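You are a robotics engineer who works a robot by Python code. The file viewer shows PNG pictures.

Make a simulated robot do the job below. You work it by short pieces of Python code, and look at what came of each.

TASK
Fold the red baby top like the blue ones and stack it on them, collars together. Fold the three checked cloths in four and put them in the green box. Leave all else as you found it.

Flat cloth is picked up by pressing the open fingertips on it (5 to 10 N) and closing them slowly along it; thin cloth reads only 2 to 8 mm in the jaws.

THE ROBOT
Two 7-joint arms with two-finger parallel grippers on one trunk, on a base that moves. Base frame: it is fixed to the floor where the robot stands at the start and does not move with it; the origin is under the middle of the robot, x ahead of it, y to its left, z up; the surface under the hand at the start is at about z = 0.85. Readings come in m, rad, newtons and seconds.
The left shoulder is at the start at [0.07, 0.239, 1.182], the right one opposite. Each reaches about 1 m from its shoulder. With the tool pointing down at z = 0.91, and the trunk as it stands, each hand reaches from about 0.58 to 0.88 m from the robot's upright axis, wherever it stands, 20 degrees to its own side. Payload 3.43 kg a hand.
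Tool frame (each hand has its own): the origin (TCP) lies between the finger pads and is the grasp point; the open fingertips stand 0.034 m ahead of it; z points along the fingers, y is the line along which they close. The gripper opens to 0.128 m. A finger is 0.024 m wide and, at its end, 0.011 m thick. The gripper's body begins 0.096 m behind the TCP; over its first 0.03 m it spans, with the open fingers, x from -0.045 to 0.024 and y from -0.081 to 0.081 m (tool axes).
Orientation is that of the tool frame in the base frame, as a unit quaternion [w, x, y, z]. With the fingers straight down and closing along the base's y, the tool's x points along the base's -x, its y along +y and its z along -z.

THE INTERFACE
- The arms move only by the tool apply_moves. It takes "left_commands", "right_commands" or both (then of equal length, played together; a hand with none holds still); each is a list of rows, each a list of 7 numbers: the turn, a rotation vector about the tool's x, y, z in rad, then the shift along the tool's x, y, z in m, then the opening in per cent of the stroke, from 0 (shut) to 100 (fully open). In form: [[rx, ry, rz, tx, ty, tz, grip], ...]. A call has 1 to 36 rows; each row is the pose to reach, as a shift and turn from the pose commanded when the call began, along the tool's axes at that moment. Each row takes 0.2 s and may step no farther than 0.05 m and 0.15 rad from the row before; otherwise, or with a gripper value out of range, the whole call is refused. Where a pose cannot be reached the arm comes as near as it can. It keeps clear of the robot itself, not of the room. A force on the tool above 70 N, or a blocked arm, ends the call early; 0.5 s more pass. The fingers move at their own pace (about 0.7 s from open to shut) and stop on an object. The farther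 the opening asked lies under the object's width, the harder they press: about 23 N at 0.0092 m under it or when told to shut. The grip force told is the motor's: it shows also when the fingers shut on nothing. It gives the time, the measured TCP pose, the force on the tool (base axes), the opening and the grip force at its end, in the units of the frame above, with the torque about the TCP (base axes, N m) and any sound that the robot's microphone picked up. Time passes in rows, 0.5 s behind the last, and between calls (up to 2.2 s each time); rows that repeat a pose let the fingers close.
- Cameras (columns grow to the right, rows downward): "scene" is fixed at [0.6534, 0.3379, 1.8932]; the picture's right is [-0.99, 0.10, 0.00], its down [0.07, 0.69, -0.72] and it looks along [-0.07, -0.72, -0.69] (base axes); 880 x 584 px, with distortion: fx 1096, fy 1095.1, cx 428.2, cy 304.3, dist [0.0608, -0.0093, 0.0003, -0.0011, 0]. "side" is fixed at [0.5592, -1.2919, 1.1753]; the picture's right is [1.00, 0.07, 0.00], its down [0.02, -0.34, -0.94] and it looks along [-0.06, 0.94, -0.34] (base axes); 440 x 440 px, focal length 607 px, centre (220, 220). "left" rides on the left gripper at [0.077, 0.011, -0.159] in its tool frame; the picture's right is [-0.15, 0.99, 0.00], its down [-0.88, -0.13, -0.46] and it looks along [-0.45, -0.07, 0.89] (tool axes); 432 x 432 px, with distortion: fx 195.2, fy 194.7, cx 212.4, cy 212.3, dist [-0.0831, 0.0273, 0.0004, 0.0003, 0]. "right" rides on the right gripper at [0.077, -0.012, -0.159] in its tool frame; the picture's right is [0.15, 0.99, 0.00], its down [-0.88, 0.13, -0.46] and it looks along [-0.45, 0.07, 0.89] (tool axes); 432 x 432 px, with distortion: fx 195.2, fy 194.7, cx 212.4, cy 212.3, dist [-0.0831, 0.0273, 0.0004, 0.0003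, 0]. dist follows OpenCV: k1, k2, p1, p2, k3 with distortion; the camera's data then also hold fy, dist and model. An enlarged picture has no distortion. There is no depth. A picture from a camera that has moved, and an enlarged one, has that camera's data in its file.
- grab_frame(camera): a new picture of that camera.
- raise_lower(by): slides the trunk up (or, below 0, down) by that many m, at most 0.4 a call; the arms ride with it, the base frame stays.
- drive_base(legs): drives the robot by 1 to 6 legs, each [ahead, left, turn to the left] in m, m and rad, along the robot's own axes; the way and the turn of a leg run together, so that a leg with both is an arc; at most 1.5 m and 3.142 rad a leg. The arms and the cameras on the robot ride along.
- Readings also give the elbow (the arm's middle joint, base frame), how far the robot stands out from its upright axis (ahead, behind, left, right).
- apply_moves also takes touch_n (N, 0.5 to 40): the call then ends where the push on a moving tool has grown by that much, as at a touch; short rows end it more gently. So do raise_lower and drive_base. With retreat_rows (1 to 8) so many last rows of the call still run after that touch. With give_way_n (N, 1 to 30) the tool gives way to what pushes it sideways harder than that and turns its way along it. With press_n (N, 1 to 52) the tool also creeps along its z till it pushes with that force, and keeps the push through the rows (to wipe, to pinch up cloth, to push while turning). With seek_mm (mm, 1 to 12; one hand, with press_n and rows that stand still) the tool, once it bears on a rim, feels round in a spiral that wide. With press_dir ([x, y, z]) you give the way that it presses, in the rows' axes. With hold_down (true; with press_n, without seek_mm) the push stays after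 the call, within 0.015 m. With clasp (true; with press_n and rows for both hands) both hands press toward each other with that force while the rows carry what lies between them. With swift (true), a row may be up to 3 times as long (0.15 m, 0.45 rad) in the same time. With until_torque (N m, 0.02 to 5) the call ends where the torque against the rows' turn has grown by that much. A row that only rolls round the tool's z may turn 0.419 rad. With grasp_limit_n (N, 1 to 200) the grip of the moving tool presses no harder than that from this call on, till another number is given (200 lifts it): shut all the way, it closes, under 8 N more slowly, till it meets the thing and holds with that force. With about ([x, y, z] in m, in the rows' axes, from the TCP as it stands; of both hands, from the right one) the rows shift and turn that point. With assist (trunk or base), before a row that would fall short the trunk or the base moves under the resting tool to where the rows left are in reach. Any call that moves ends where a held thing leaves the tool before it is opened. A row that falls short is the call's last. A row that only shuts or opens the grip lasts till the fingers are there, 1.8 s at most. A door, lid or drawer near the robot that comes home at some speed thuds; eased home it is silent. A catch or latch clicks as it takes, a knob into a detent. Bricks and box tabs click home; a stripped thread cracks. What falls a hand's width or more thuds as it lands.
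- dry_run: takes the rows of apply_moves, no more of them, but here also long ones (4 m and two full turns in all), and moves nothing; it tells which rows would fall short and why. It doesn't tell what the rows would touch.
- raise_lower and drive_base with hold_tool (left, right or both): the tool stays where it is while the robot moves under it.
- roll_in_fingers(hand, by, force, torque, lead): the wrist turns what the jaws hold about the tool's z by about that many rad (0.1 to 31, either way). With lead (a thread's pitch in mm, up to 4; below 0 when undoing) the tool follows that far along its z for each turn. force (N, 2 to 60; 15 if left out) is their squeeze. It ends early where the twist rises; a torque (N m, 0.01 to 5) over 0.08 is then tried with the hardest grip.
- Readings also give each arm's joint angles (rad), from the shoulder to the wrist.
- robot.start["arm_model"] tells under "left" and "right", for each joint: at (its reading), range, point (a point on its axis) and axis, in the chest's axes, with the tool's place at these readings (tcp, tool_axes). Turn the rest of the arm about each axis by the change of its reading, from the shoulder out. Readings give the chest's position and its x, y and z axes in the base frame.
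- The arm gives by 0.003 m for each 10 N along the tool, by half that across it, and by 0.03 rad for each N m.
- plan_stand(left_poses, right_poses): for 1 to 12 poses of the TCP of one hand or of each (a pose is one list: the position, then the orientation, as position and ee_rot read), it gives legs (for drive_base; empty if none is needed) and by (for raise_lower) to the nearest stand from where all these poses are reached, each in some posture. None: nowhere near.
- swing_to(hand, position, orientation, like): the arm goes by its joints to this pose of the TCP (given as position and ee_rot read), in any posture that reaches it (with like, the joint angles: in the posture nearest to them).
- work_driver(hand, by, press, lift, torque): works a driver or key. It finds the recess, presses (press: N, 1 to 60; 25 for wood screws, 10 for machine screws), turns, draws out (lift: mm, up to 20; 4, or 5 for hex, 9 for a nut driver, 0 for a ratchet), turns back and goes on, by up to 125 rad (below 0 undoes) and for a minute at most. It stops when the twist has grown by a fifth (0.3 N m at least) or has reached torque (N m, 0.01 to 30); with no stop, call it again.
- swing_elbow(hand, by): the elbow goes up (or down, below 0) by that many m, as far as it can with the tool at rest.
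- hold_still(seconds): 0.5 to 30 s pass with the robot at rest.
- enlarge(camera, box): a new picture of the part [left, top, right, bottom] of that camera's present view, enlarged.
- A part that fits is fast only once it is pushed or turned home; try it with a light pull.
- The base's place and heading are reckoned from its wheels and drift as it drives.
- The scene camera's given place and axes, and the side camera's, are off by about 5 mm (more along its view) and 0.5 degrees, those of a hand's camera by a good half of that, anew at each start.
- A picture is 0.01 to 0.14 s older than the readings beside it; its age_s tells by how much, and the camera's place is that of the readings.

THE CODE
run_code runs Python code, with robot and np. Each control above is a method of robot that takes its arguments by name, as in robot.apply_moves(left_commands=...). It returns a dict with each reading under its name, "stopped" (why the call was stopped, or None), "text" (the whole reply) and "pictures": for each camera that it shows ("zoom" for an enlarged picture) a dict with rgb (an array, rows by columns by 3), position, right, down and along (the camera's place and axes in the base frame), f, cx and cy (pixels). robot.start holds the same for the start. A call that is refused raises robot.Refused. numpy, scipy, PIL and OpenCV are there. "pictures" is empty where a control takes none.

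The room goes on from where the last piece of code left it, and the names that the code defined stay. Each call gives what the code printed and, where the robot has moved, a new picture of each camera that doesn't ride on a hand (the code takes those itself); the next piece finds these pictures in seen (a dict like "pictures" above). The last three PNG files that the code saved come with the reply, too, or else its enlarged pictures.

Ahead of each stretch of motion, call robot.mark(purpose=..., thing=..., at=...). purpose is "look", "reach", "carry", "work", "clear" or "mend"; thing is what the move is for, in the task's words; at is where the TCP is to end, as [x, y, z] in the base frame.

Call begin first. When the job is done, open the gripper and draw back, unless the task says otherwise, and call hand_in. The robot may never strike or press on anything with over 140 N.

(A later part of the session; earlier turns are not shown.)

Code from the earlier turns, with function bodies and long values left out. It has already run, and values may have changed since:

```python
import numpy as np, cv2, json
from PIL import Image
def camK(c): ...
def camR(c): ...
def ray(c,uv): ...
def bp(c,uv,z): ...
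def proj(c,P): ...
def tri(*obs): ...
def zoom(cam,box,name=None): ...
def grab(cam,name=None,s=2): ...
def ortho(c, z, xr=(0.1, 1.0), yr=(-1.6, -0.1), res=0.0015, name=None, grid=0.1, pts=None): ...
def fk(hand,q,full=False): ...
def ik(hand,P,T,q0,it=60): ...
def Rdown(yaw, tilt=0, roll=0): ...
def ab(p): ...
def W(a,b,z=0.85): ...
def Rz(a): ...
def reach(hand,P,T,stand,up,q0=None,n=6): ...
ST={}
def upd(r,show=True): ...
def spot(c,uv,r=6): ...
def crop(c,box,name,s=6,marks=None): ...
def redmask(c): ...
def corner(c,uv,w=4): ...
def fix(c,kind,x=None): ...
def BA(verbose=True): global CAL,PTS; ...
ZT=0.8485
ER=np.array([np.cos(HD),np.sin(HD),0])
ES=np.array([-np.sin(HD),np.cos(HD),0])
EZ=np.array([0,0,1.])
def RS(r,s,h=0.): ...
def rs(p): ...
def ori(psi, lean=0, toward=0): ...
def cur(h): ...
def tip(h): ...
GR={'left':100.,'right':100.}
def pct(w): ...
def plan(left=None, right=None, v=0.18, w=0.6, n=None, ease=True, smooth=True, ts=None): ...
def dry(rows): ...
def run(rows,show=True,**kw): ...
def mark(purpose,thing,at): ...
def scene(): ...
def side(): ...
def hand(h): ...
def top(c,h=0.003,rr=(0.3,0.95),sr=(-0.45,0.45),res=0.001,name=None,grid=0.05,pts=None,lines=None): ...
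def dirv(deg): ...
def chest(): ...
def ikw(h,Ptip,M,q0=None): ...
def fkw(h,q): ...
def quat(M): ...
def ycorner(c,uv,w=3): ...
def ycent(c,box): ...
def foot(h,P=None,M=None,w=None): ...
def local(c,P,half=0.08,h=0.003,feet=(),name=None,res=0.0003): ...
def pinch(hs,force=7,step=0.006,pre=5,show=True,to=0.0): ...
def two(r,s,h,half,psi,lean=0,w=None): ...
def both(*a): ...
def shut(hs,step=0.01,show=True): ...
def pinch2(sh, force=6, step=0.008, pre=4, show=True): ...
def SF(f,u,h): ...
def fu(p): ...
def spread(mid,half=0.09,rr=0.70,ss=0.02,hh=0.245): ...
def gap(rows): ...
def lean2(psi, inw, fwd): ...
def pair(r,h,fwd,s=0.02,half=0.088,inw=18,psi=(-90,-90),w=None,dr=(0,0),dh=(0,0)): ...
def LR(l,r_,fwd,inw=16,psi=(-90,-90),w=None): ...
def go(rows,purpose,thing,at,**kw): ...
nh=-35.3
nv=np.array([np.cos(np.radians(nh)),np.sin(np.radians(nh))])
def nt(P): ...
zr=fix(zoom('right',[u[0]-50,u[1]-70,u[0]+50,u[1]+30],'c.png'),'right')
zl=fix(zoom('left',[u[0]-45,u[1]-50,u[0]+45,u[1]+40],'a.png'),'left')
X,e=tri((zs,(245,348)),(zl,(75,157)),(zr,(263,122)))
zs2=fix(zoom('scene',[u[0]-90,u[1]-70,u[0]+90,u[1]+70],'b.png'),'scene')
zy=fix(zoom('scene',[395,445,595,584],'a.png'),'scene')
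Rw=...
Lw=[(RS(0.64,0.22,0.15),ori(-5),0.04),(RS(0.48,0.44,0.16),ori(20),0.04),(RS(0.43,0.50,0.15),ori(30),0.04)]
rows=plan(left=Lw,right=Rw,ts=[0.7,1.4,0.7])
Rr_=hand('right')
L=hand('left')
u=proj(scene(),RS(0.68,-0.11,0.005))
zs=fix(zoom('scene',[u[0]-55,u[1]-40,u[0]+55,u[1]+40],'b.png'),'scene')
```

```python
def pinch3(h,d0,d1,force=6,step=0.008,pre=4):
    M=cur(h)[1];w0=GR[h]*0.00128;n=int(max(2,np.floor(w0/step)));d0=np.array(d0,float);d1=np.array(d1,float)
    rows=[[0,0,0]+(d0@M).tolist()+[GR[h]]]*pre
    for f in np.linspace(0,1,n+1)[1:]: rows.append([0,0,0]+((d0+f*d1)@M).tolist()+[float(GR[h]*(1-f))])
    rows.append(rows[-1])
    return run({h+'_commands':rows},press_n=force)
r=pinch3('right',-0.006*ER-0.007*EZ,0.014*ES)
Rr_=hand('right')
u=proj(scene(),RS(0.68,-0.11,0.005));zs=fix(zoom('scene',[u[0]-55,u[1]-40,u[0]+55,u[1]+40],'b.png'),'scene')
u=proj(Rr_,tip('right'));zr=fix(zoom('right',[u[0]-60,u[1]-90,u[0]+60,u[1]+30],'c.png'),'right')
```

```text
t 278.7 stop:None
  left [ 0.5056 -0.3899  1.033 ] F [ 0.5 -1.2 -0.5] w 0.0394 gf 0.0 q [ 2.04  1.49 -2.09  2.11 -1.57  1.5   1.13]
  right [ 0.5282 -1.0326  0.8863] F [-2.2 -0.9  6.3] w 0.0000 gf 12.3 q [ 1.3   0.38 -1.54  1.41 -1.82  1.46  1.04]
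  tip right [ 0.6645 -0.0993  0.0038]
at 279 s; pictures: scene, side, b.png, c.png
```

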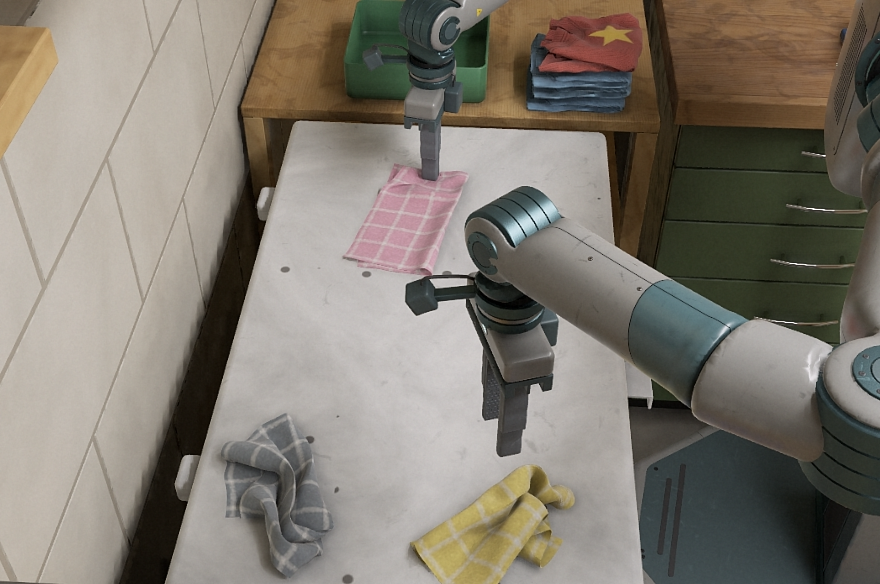

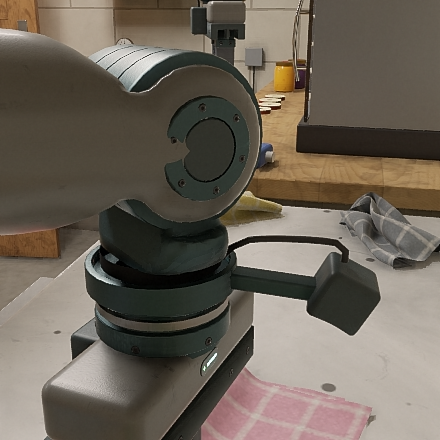

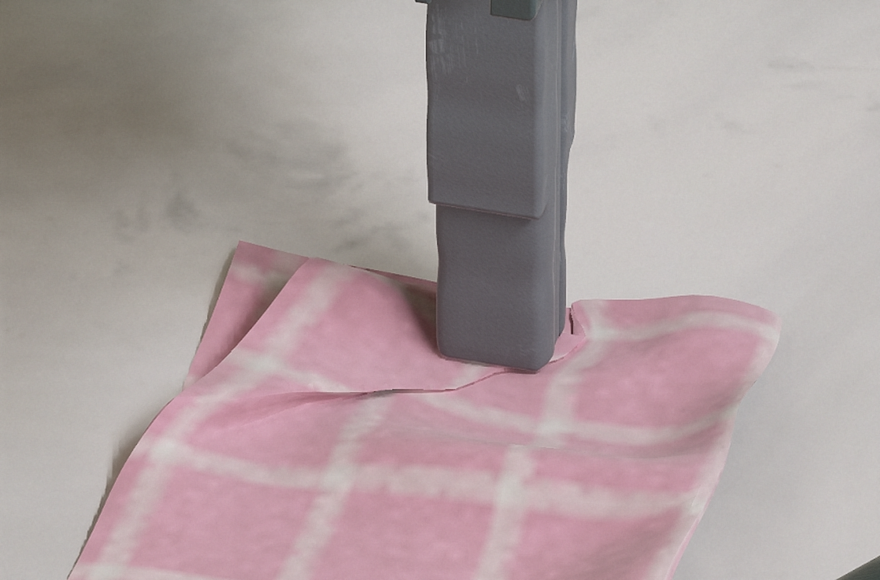

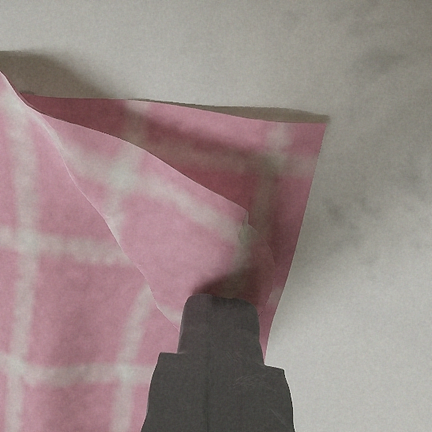

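```python
u=proj(scene(),RS(0.67,0.0,0.0));zs2=fix(zoom('scene',[u[0]-90,u[1]-70,u[0]+90,u[1]+70],'b.png'),'scene')
top(zs2,0.004,(0.56,0.78),(-0.16,0.16),0.0004,name='a.png',grid=0.02)
top(zr,0.005,(0.63,0.75),(-0.15,-0.02),0.0002,name='c.png',grid=0.02)
print(ST['right_torque'],np.round(cur('right')[1].T@np.array([ER,ES,EZ]).T,4))
```

```text
[-0.07, -0.1, 0.01] [[ 1.      0.0044  0.0036]
 [ 0.0044 -0.9999  0.0095]
 [ 0.0037 -0.0095 -0.9999]]
at 279 s; pictures: b.png, a.png, c.png
```

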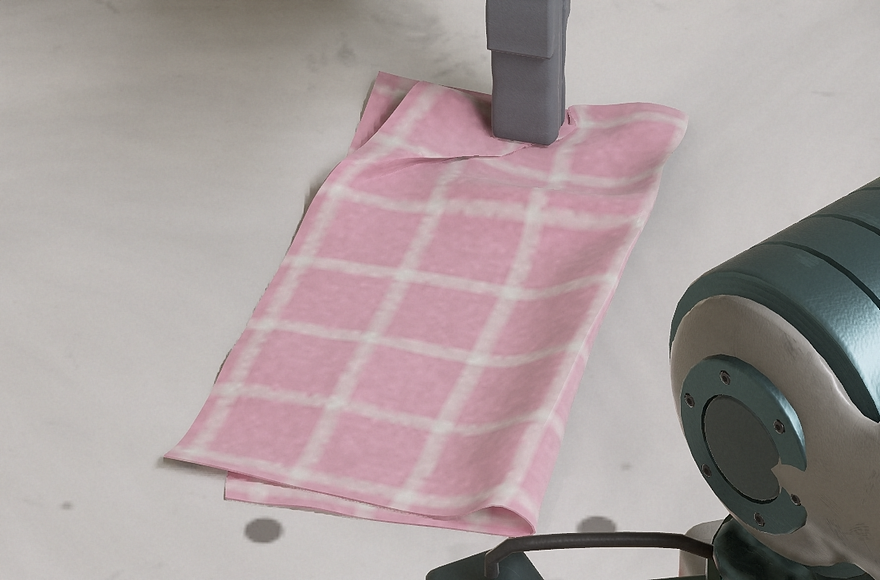

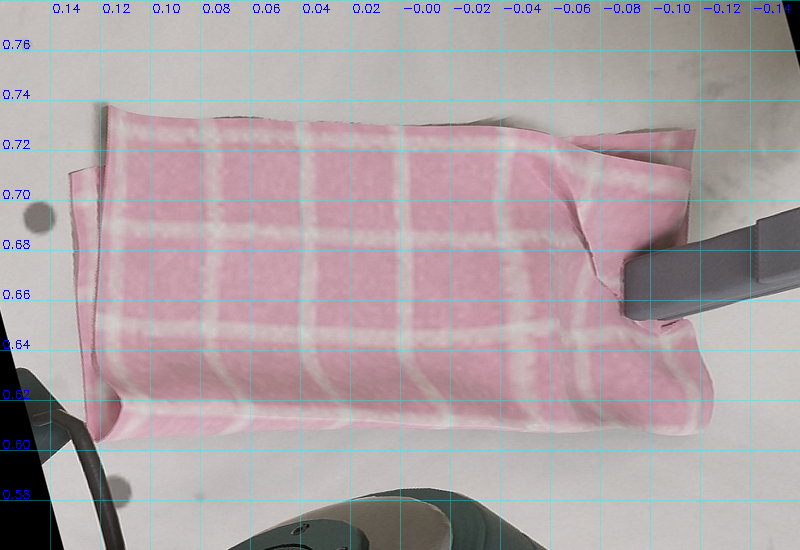

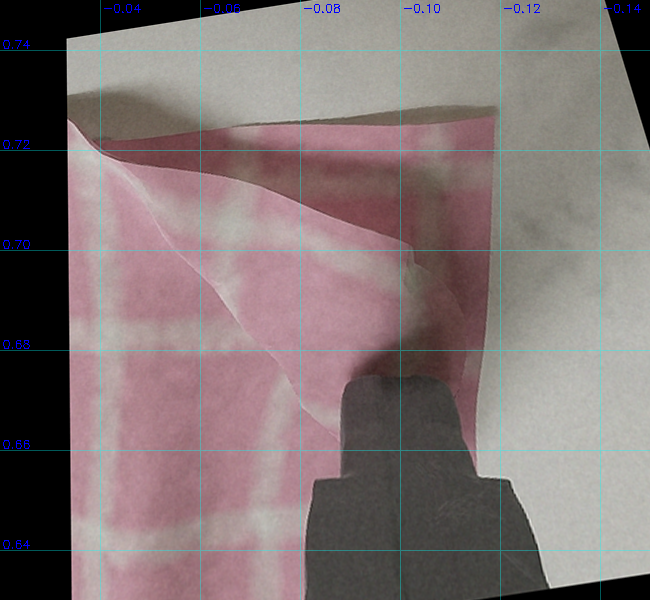

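```python
t0=rs(tip('right'))[:2]
Rw=[(RS(*t0,0.0075),ori(0),0),(RS(*(t0+0.014*nv),0.009),ori(0),0),(RS(*(t0+0.022*nv),0.03),ori(0),0),(RS(0.675,-0.06,0.07),ori(0),0.02),(RS(0.67,0.07,0.05),ori(0),0.044)]
rows=plan(right=Rw,ts=[0.3,0.5,0.4,0.6,1.0])
r=go(rows,'mend','pink checked cloth',RS(0.67,0.07,0.05))
Rr_=hand('right')
u=proj(scene(),RS(0.67,0.0,0.0));zs2=fix(zoom('scene',[u[0]-90,u[1]-70,u[0]+90,u[1]+70],'b.png'),'scene')
top(Rr_,0.004,(0.56,0.78),(-0.16,0.16),0.0004,name='a.png',grid=0.02)
u=proj(Rr_,RS(0.70,-0.1,0.005));zr=fix(zoom('right',[u[0]-45,u[1]-45,u[0]+45,u[1]+45],'c.png'),'right')
```

```text
rows 16 | every row is in reach
t 283.3 stop:None
  left [ 0.5064 -0.3896  1.0328] F [ 0.8 -0.8 -0.3] w 0.0394 gf 0.1 q [ 2.04  1.49 -2.09  2.11 -1.57  1.51  1.13]
  right [ 0.5894 -0.8757  0.9301] F [-0.9 -0.3  0.2] w 0.0445 gf 0.1 q [ 1.36  0.03 -1.52  1.14 -1.78  1.52  1.12]
  tip right [0.6699 0.0696 0.0476]
at 283 s; pictures: scene, side, b.png, a.png, c.png
```

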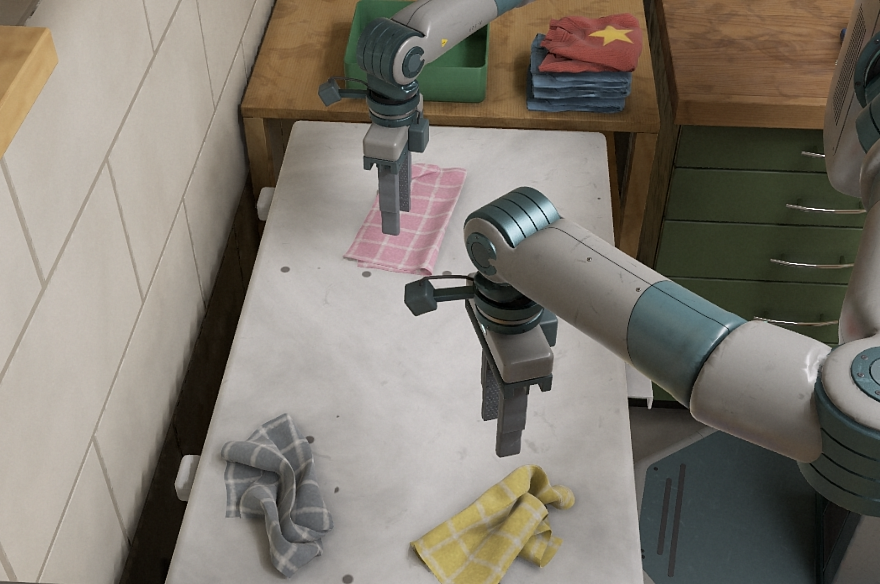

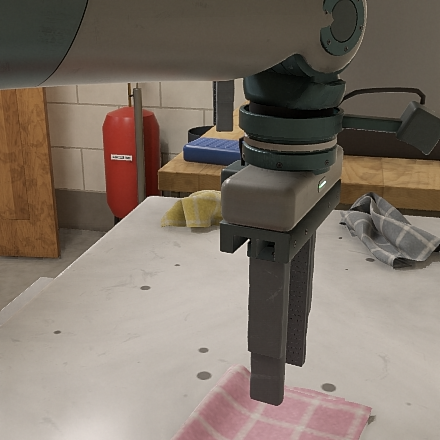

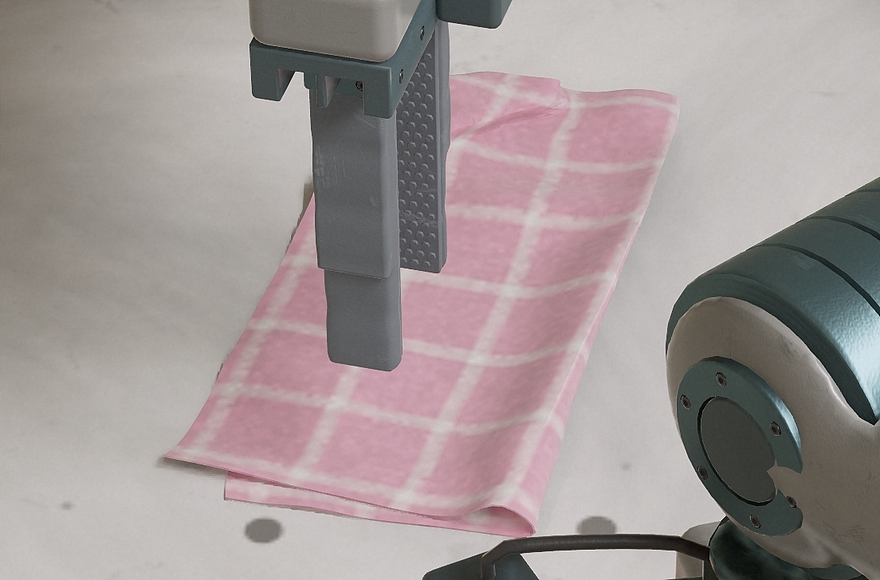

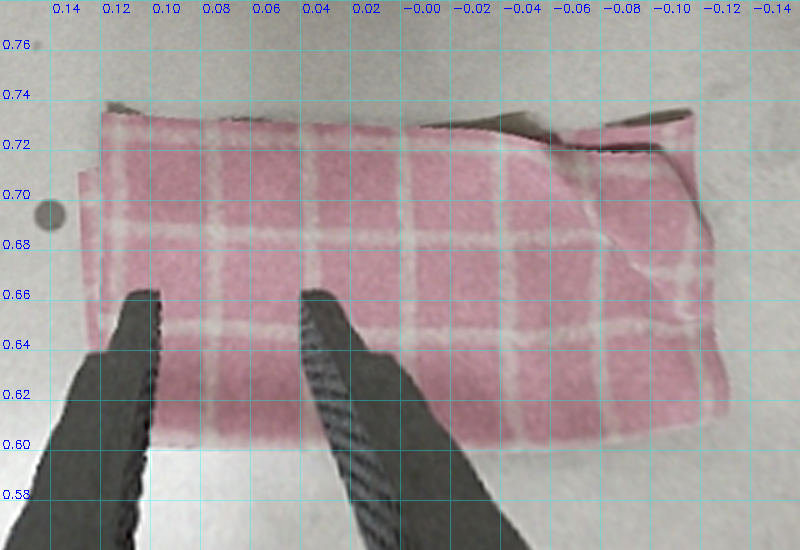

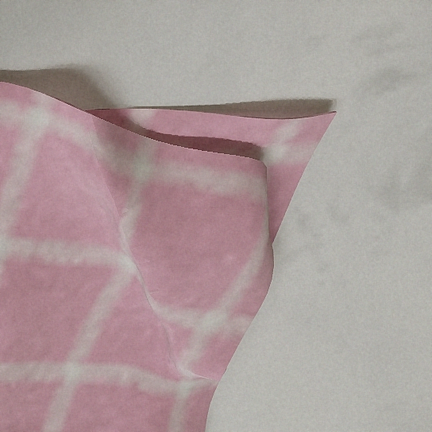

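```python
rows=plan(right=[(RS(0.671,0.088,0.03),ori(0),0.04),(RS(0.671,0.091,0.011),ori(0),0.04)],ts=[0.4,0.4])
r=go(rows,'reach','pink checked cloth',RS(0.671,0.091,0.004),show=False)
t=rs(tip('right'));print(t,ST['right_gripper_width'])
r=pinch2({'right':(0.091-t[1])*ES-0.004*EZ},force=7,step=0.007,pre=4)
Rr_=hand('right')
u=proj(scene(),RS(0.67,0.01,0.0));zs2=fix(zoom('scene',[u[0]-90,u[1]-70,u[0]+90,u[1]+70],'b.png'),'scene')
top(Rr_,0.004,(0.56,0.78),(-0.16,0.16),0.0004,name='a.png',grid=0.02)
```

```text
rows 6 | every row is in reach
[0.6714 0.0907 0.0109] 0.0417
t 288.0 stop:None
  left [ 0.5059 -0.3896  1.033 ] F [-0.2 -0.7 -0.6] w 0.0394 gf 0.0 q [ 2.04  1.49 -2.09  2.11 -1.57  1.5   1.13]
  right [ 0.5975 -0.8556  0.8856] F [-1.2  0.5  7. ] w 0.0020 gf 16.1 q [ 1.31 -0.04 -1.55  1.03 -1.82  1.45  1.08]
  tip right [0.6714 0.091  0.0031]
at 288 s; pictures: scene, side, b.png, a.png
```

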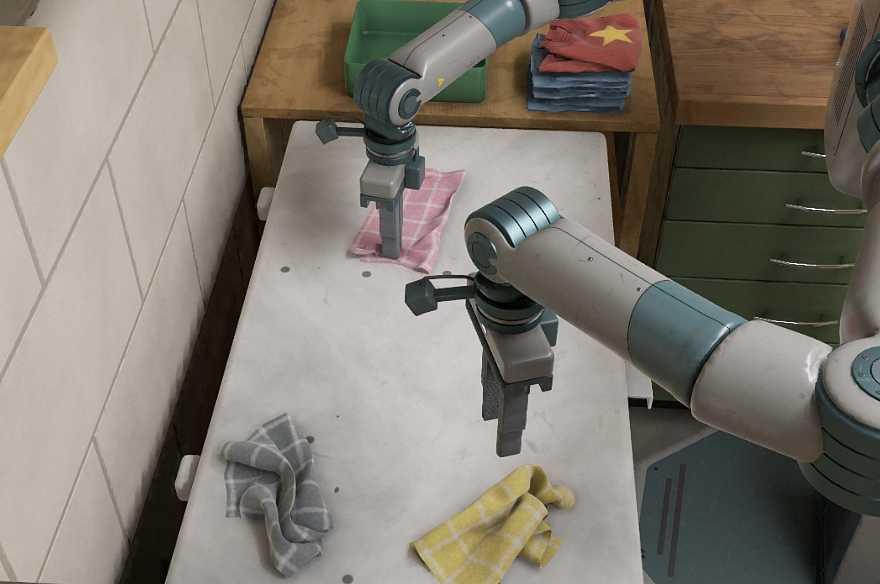

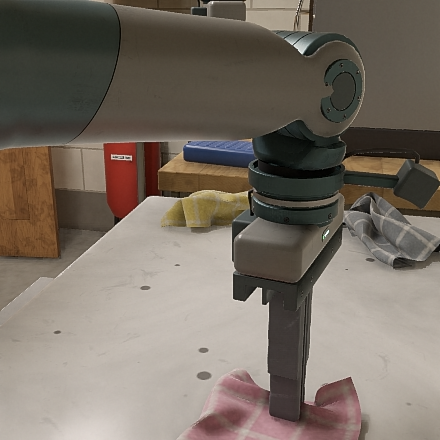

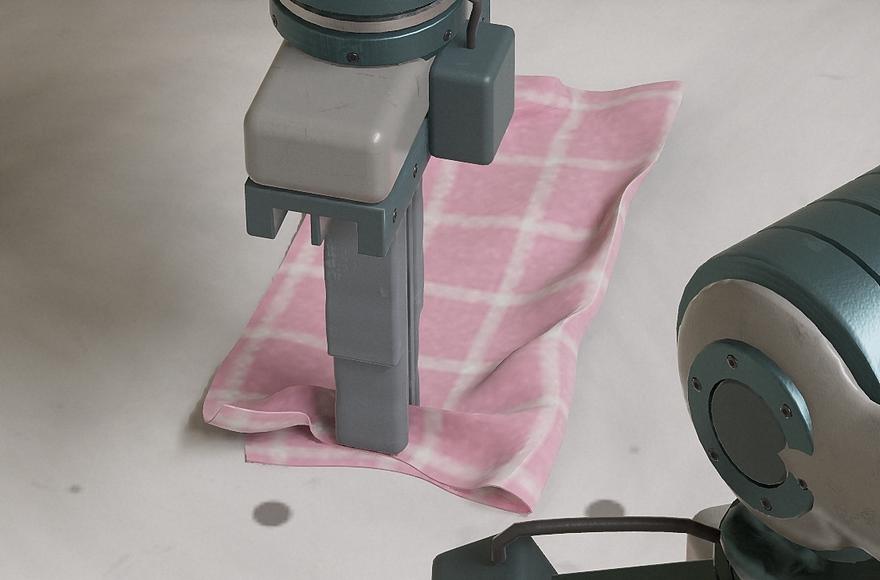

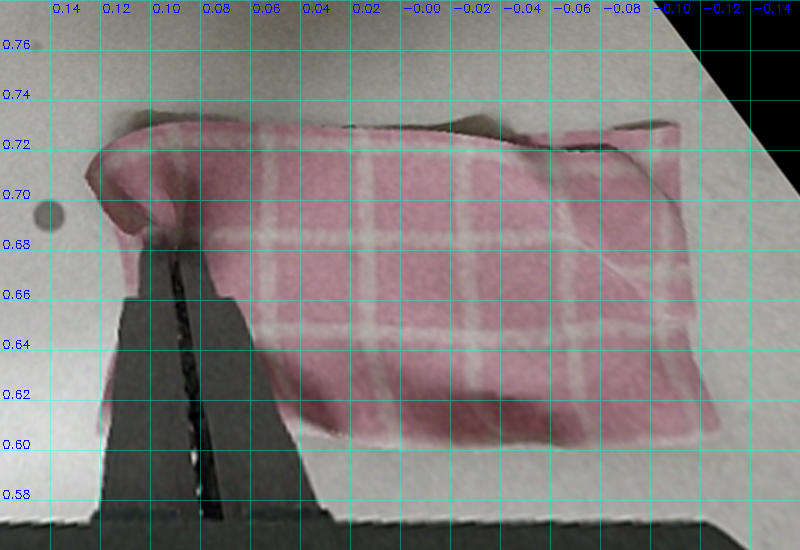

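```python
Rw=[(RS(0.671,0.086,0.025),lean2(0,4,0),None),(RS(0.671,0.060,0.058),lean2(0,14,0),None),(RS(0.671,0.02,0.073),lean2(0,22,0),None)]
rows=plan(right=Rw,ts=[0.5,0.6,0.6])
r=go(rows,'work','pink checked cloth',RS(0.671,-0.06,0.016))
Rr_=hand('right')
u=proj(scene(),RS(0.67,0.0,0.03));zs2=fix(zoom('scene',[u[0]-80,u[1]-65,u[0]+80,u[1]+55],'b.png'),'scene')
u=proj(Rr_,tip('right'));zr=fix(zoom('right',[u[0]-110,u[1]-130,u[0]+110,u[1]+90],'c.png'),'right')
zd=fix(zoom('side',[150,290,400,440],'a.png'),'side')
```

```text
rows 10 | every row is in reach
t 290.6 stop:None
  left [ 0.5064 -0.3894  1.0326] F [ 0.6 -0.8 -0.6] w 0.0394 gf 0.0 q [ 2.04  1.49 -2.09  2.11 -1.57  1.5   1.12]
  right [ 0.5703 -0.9339  0.9497] F [-1.4 -0.7 -0.5] w 0.0020 gf 15.8 q [ 1.26  0.34 -1.35  1.4  -1.68  1.31  1.  ]
  tip right [0.6713 0.0205 0.0695]
at 291 s; pictures: scene, side, b.png, c.png, a.png
```

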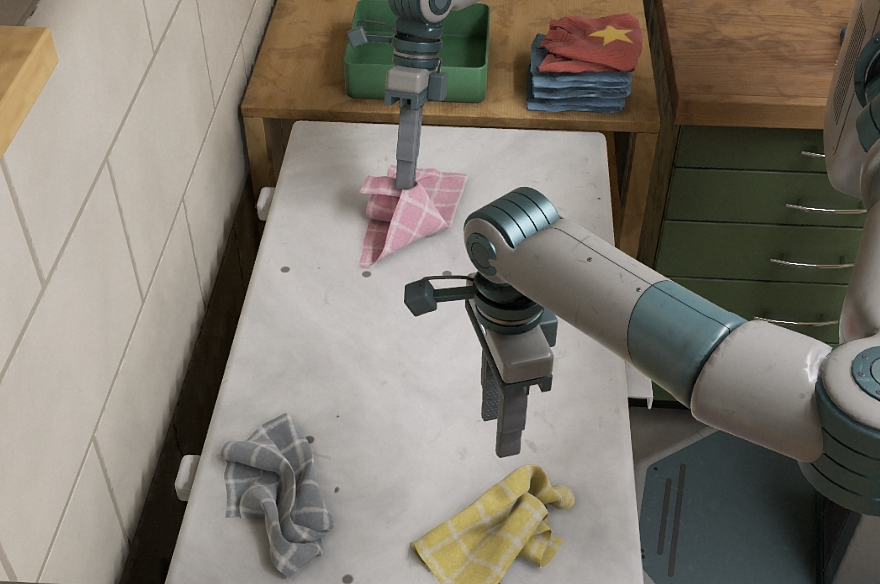

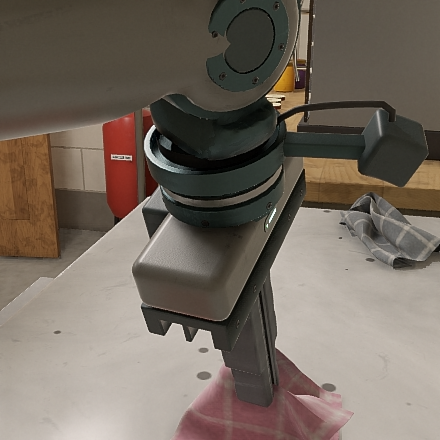

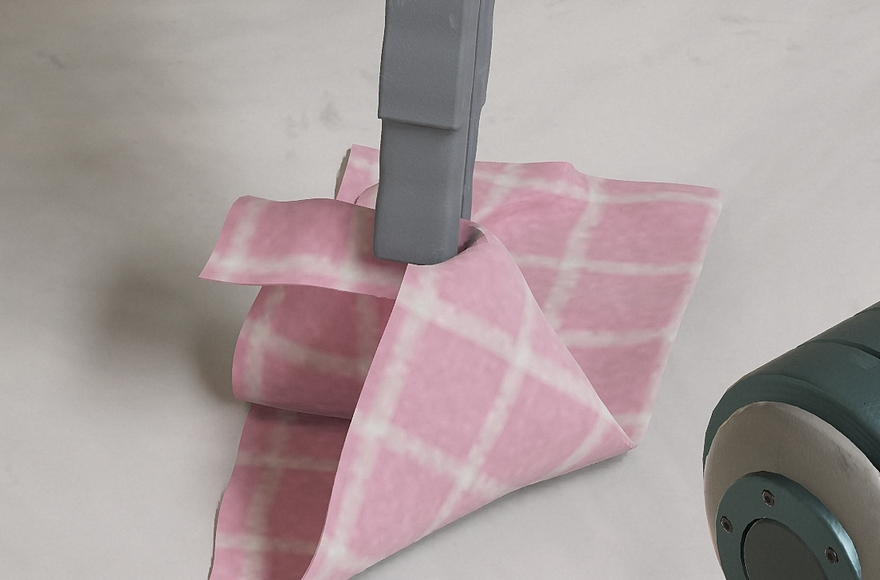

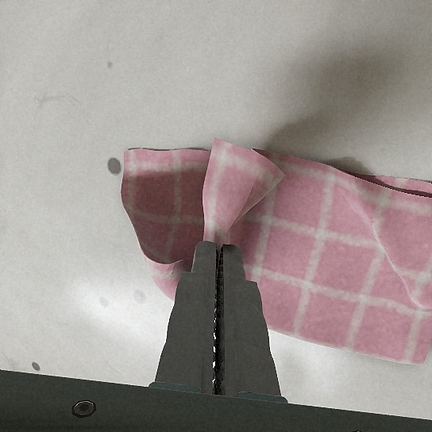

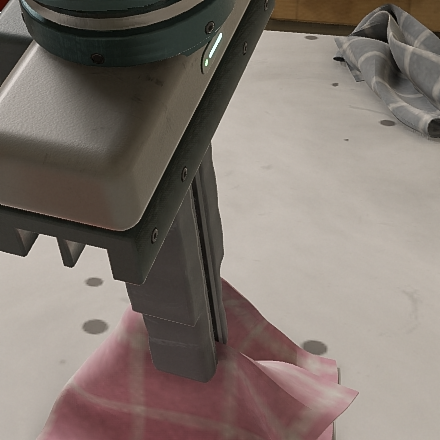

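```python
Rw=[(RS(0.675,0.062,0.056),lean2(0,14,0),None),(RS(0.676,0.09,0.024),lean2(0,4,0),None),(RS(0.674,0.080,0.010),lean2(0,-1,0),None)]
rows=plan(right=Rw,ts=[0.6,0.6,0.5])
r=go(rows,'mend','pink checked cloth',RS(0.674,0.08,0.01))
Rr_=hand('right')
u=proj(scene(),RS(0.67,0.06,0.0));zs2=fix(zoom('scene',[u[0]-70,u[1]-55,u[0]+70,u[1]+45],'b.png'),'scene')
top(zs2,0.002,(0.58,0.76),(0.0,0.16),0.00025,name='c.png',grid=0.02)
top(Rr_,0.004,(0.56,0.78),(-0.16,0.16),0.0004,name='a.png',grid=0.02)
```

```text
rows 10 | every row is in reach
t 293.2 stop:None
  left [ 0.5063 -0.3898  1.0329] F [ 0.9 -1.3 -0.7] w 0.0394 gf 0.1 q [ 2.04  1.49 -2.09  2.11 -1.57  1.51  1.13]
  right [ 0.5969 -0.8672  0.8927] F [-0.7  0.7 -1.1] w 0.0020 gf 16.3 q [ 1.32 -0.02 -1.55  1.05 -1.81  1.47  1.08]
  tip right [0.6745 0.0795 0.0102]
at 293 s; pictures: scene, side, b.png, c.png, a.png
```

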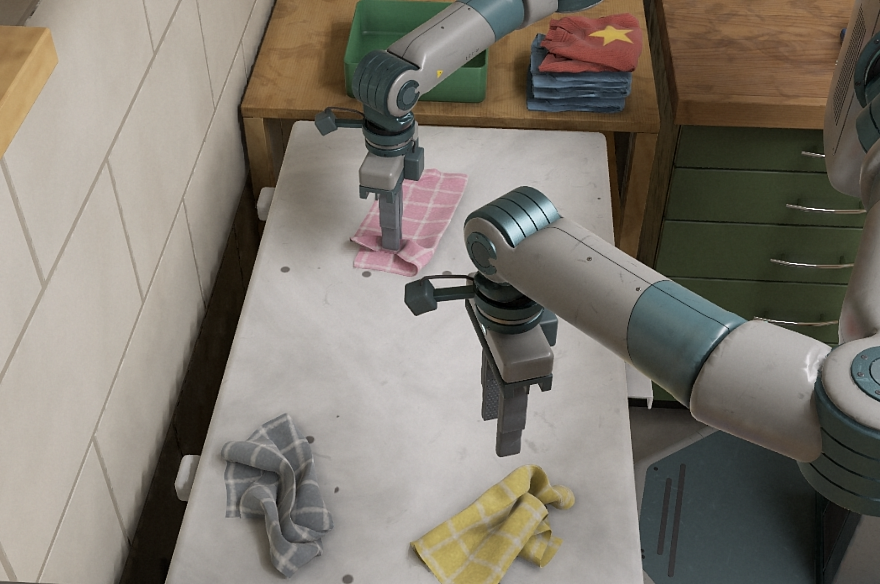

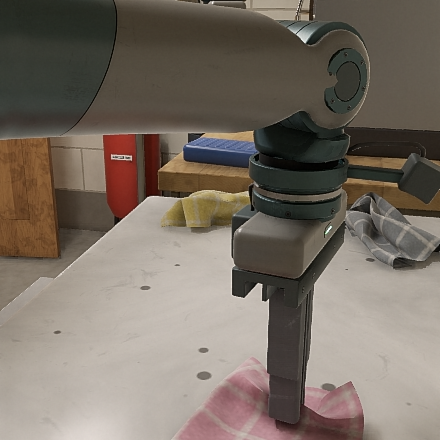

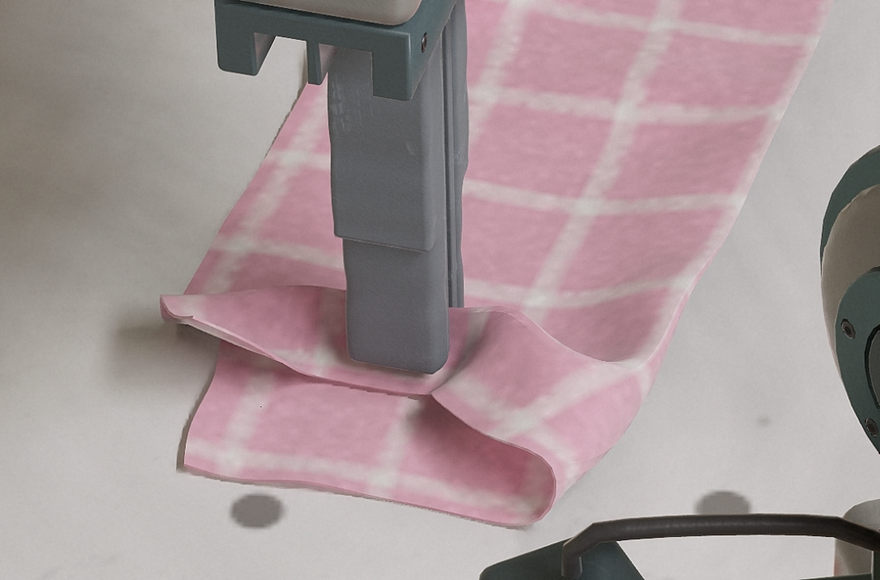

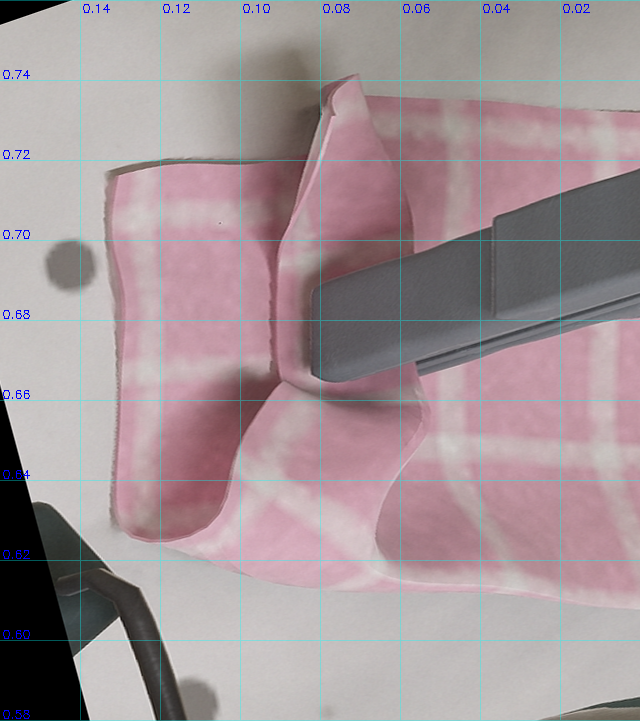

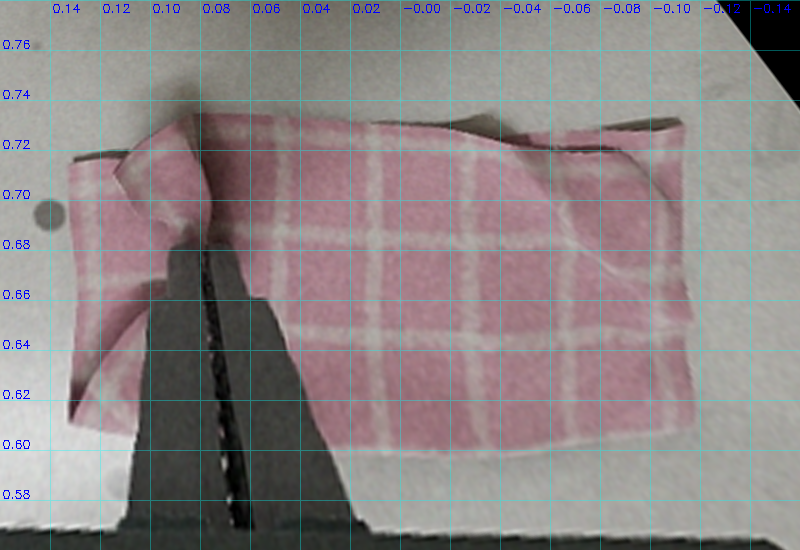

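```python
rows=plan(right=[(RS(0.675,0.083,0.014),lean2(0,-1,0),0.008),(RS(0.677,0.099,0.013),lean2(0,-1,0),0.042),(RS(0.677,0.099,0.010),lean2(0,-1,0),0.042)],ts=[0.3,0.7,0.3])
r=go(rows,'mend','pink checked cloth',RS(0.677,0.099,0.004))
Rr_=hand('right');print(np.round(cur('right')[1].T@np.array([ER,ES,EZ]).T,4))
u=proj(scene(),RS(0.67,0.06,0.0));zs2=fix(zoom('scene',[u[0]-70,u[1]-55,u[0]+70,u[1]+45],'b.png'),'scene')
local(Rr_,RS(0.68,0.09,0),half=0.07,h=0.003,feet=foot('right'),name='a.png')
local(zs2,RS(0.68,0.09,0),half=0.07,h=0.003,feet=foot('right'),name='c.png')
```

```text
rows 8 | every row is in reach
t 295.0 stop:None
  left [ 0.5064 -0.3897  1.0328] F [ 1.  -0.9 -0.9] w 0.0394 gf 0.0 q [ 2.04  1.49 -2.09  2.11 -1.57  1.51  1.13]
  right [ 0.6065 -0.8489  0.8931] F [-0.4  0.3 -0.3] w 0.0417 gf 0.1 q [ 1.32 -0.09 -1.55  0.95 -1.8   1.48  1.05]
  tip right [0.6771 0.0997 0.0106]
[[ 1.     -0.0016 -0.0091]
 [-0.0014 -0.9998  0.0178]
 [-0.0091 -0.0178 -0.9998]]
at 295 s; pictures: scene, side, a.png, tmp.png, c.png
```

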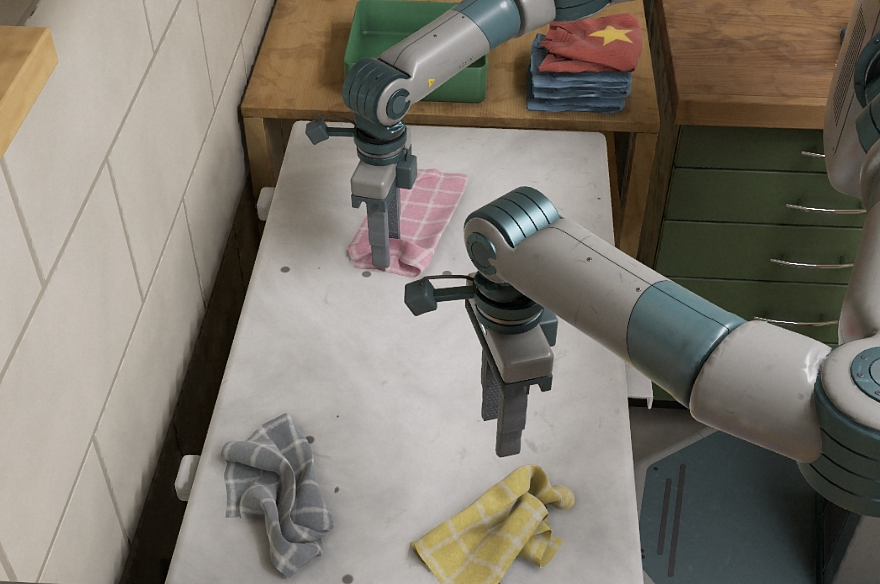

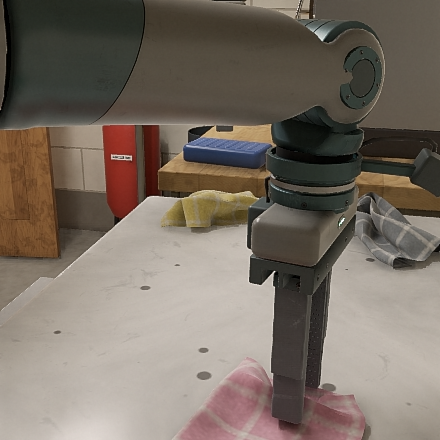

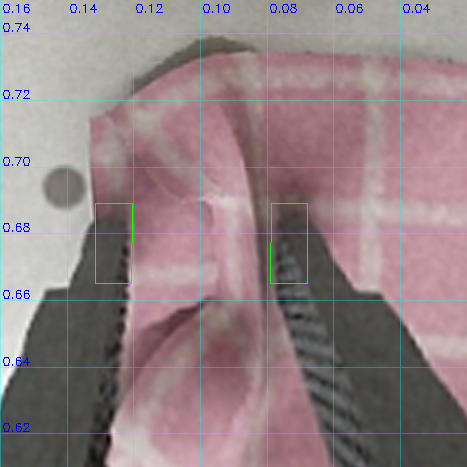

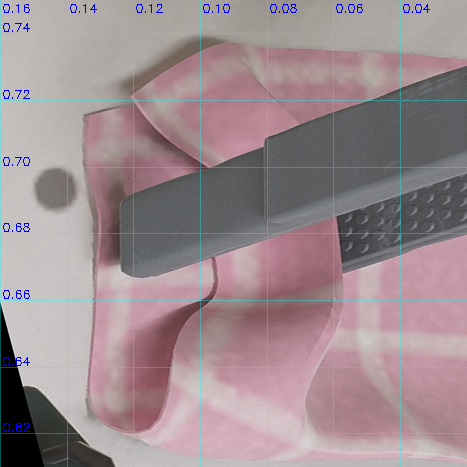

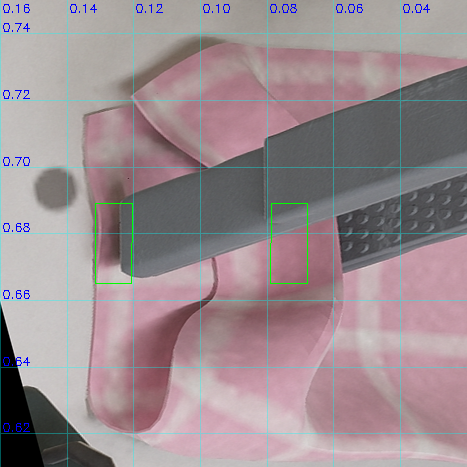

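```python
r=pinch3('right',-0.001*ES-0.004*EZ,-0.014*ES,force=8,step=0.007,pre=5)
Rr_=hand('right')
u=proj(scene(),RS(0.67,0.06,0.0));zs2=fix(zoom('scene',[u[0]-70,u[1]-55,u[0]+70,u[1]+45],'b.png'),'scene')
top(Rr_,0.004,(0.56,0.78),(-0.16,0.16),0.0004,name='a.png',grid=0.02)
```

```text
t 297.6 stop:None
  left [ 0.506  -0.39    1.0328] F [-0.1 -0.9 -0.9] w 0.0394 gf 0.0 q [ 2.04  1.49 -2.09  2.11 -1.57  1.5   1.13]
  right [ 0.6009 -0.8614  0.8852] F [-0.7  1.5  6.7] w 0.0027 gf 14.1 q [ 1.31 -0.05 -1.56  1.   -1.81  1.46  1.06]
  tip right [0.6763 0.086  0.0027]
at 298 s; pictures: scene, side, b.png, a.png
```

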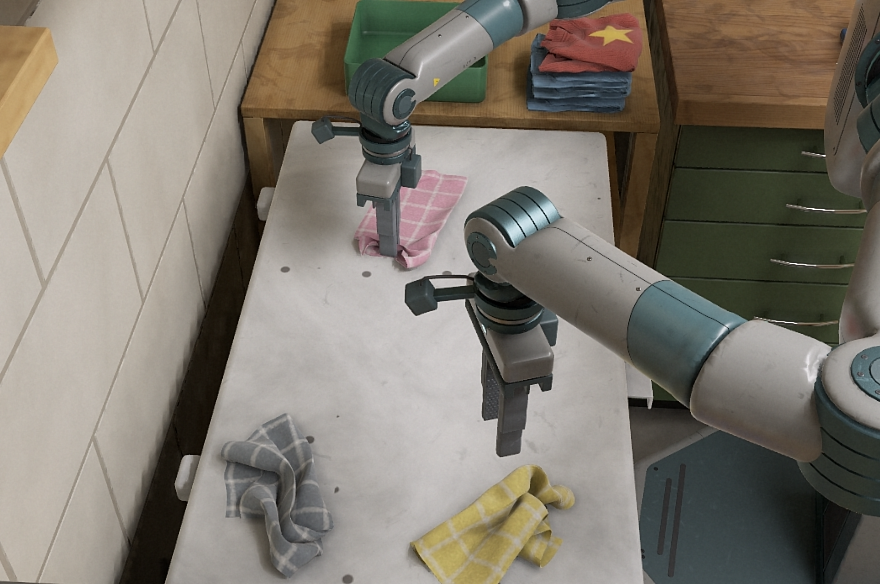

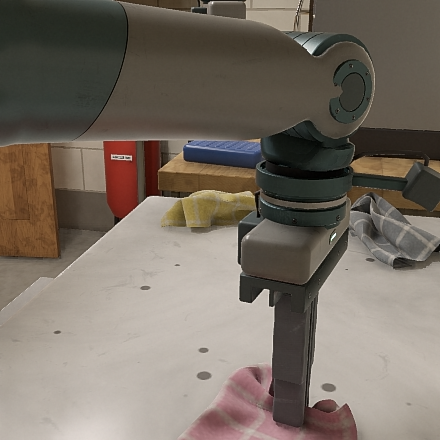

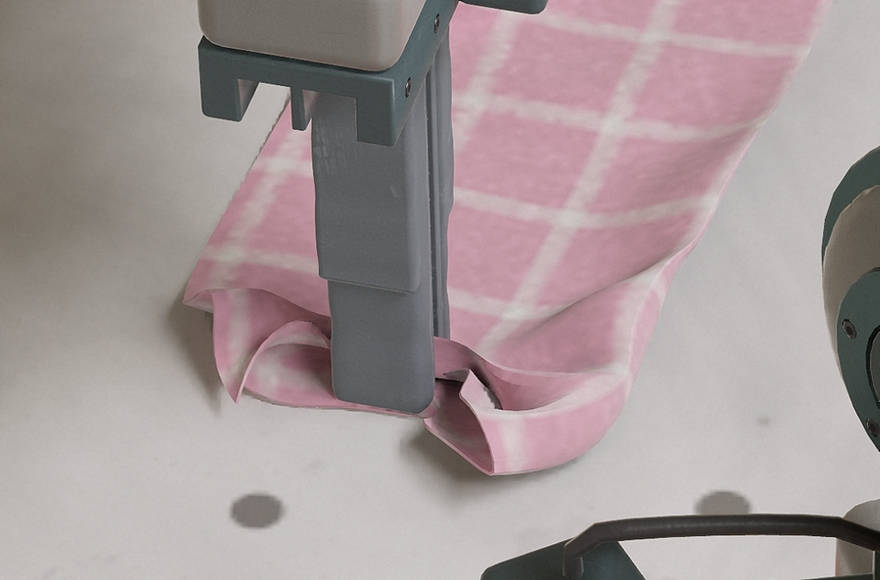

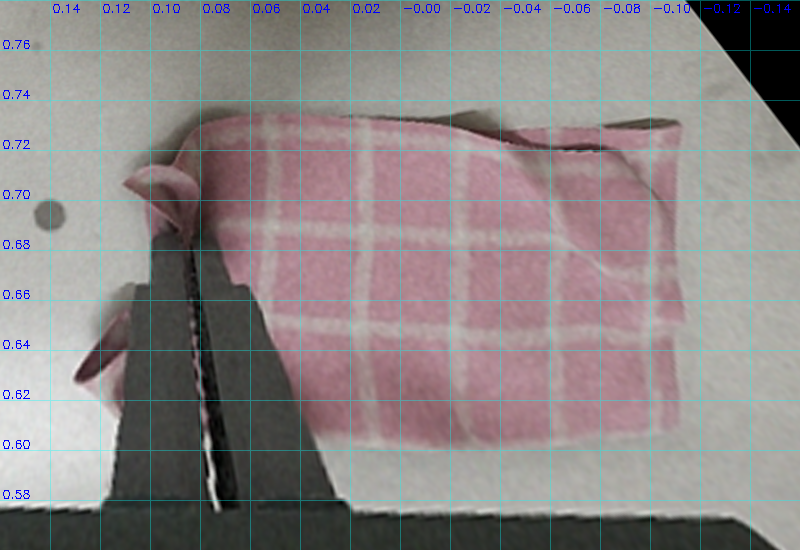

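```python
Rw=[(RS(0.676,0.082,0.025),lean2(0,4,0),None),(RS(0.675,0.058,0.058),lean2(0,14,0),None),(RS(0.674,0.015,0.074),lean2(0,26,0),None),(RS(0.673,-0.03,0.06),lean2(0,34,0),None),(RS(0.673,-0.05,0.04),lean2(0,36,0),None)]
rows=plan(right=Rw,ts=[0.5,0.5,0.55,0.55,0.5])
r=go(rows,'work','pink checked cloth',RS(0.673,-0.058,0.02))
Rr_=hand('right')
u=proj(scene(),RS(0.67,-0.04,0.02));zs2=fix(zoom('scene',[u[0]-70,u[1]-55,u[0]+70,u[1]+45],'b.png'),'scene')
u=proj(Rr_,tip('right'));zr=fix(zoom('right',[u[0]-110,u[1]-130,u[0]+110,u[1]+90],'c.png'),'right')
top(zs2,0.004,(0.56,0.78),(-0.16,0.10),0.0004,name='a.png',grid=0.02)
```

```text
rows 15 | every row is in reach
t 301.1 stop:None
  left [ 0.5063 -0.39    1.0326] F [-0.3 -0.6 -1.1] w 0.0394 gf 0.0 q [ 2.04  1.49 -2.09  2.11 -1.57  1.5   1.12]
  right [ 0.5458 -1.0099  0.9118] F [-1.2 -0.7 -0.2] w 0.0027 gf 13.4 q [ 1.09  0.54 -1.22  1.42 -1.52  1.15  0.71]
  tip right [ 0.6733 -0.0517  0.0358]
at 301 s; pictures: scene, side, b.png, c.png, a.png
```

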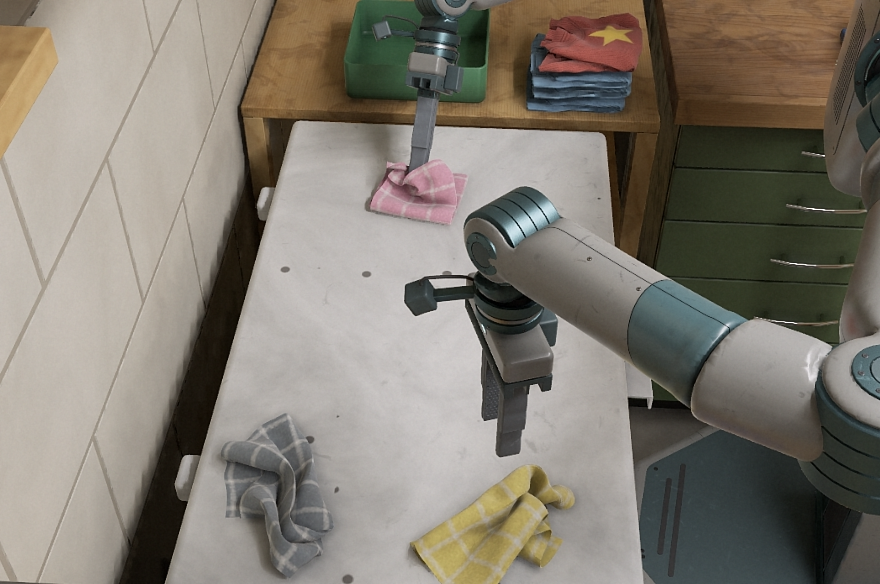

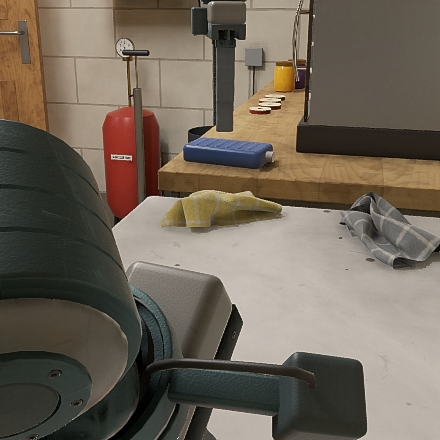

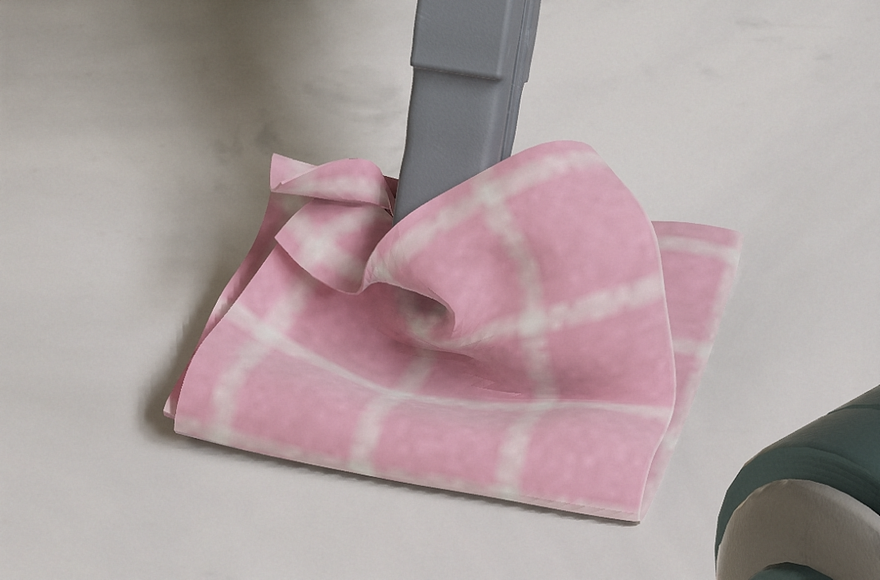

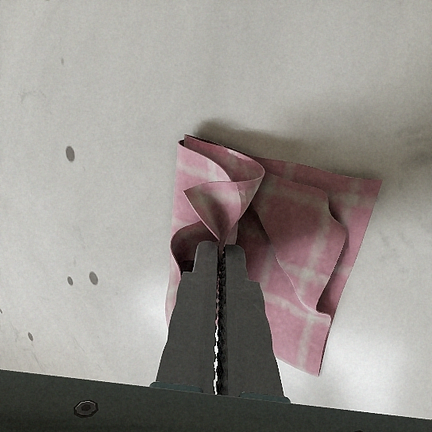

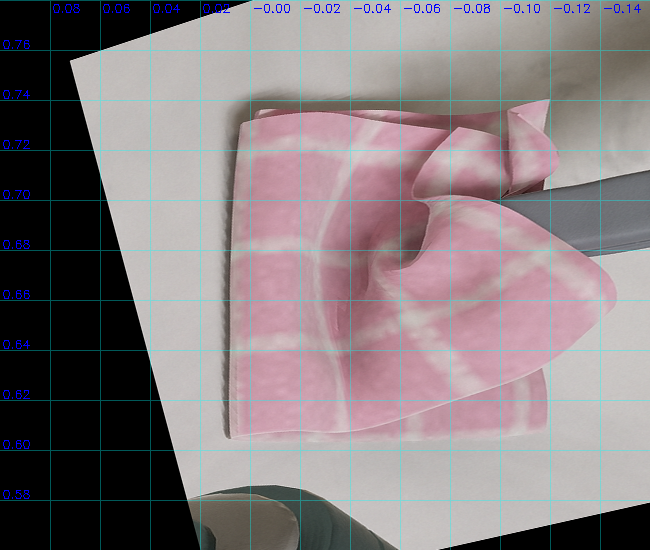

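```python
Rw=[(RS(0.673,-0.064,0.023),lean2(0,45,0),0.0),(RS(0.673,-0.066,0.027),lean2(0,45,0),0.022),(RS(0.673,-0.095,0.040),lean2(0,40,0),0.026),(RS(0.673,-0.125,0.075),lean2(0,22,0),0.026)]
rows=plan(right=Rw,ts=[0.6,0.6,0.6,0.7])
r=go(rows,'clear','pink checked cloth',RS(0.673,-0.125,0.075))
Rr_=hand('right')
u=proj(scene(),RS(0.67,-0.04,0.02));zs2=fix(zoom('scene',[u[0]-70,u[1]-55,u[0]+70,u[1]+45],'b.png'),'scene')
u=proj(Rr_,RS(0.67,-0.06,0.01));zr=fix(zoom('right',[u[0]-80,u[1]-80,u[0]+80,u[1]+80],'c.png'),'right')
top(zs2,0.004,(0.56,0.78),(-0.16,0.10),0.0004,name='a.png',grid=0.02)
```

```text
rows 14 | every row is in reach
t 304.3 stop:None
  left [ 0.5063 -0.3901  1.0327] F [-0.3 -0.8 -1. ] w 0.0394 gf 0.1 q [ 2.04  1.49 -2.09  2.1  -1.57  1.5   1.12]
  right [ 0.5234 -1.0722  0.9559] F [-1.  -0.5 -1. ] w 0.0254 gf 0.1 q [ 1.23  0.61 -1.29  1.5  -1.6   1.34  0.83]
  tip right [ 0.6732 -0.1251  0.0759]
at 304 s; pictures: scene, side, b.png, c.png, a.png
```

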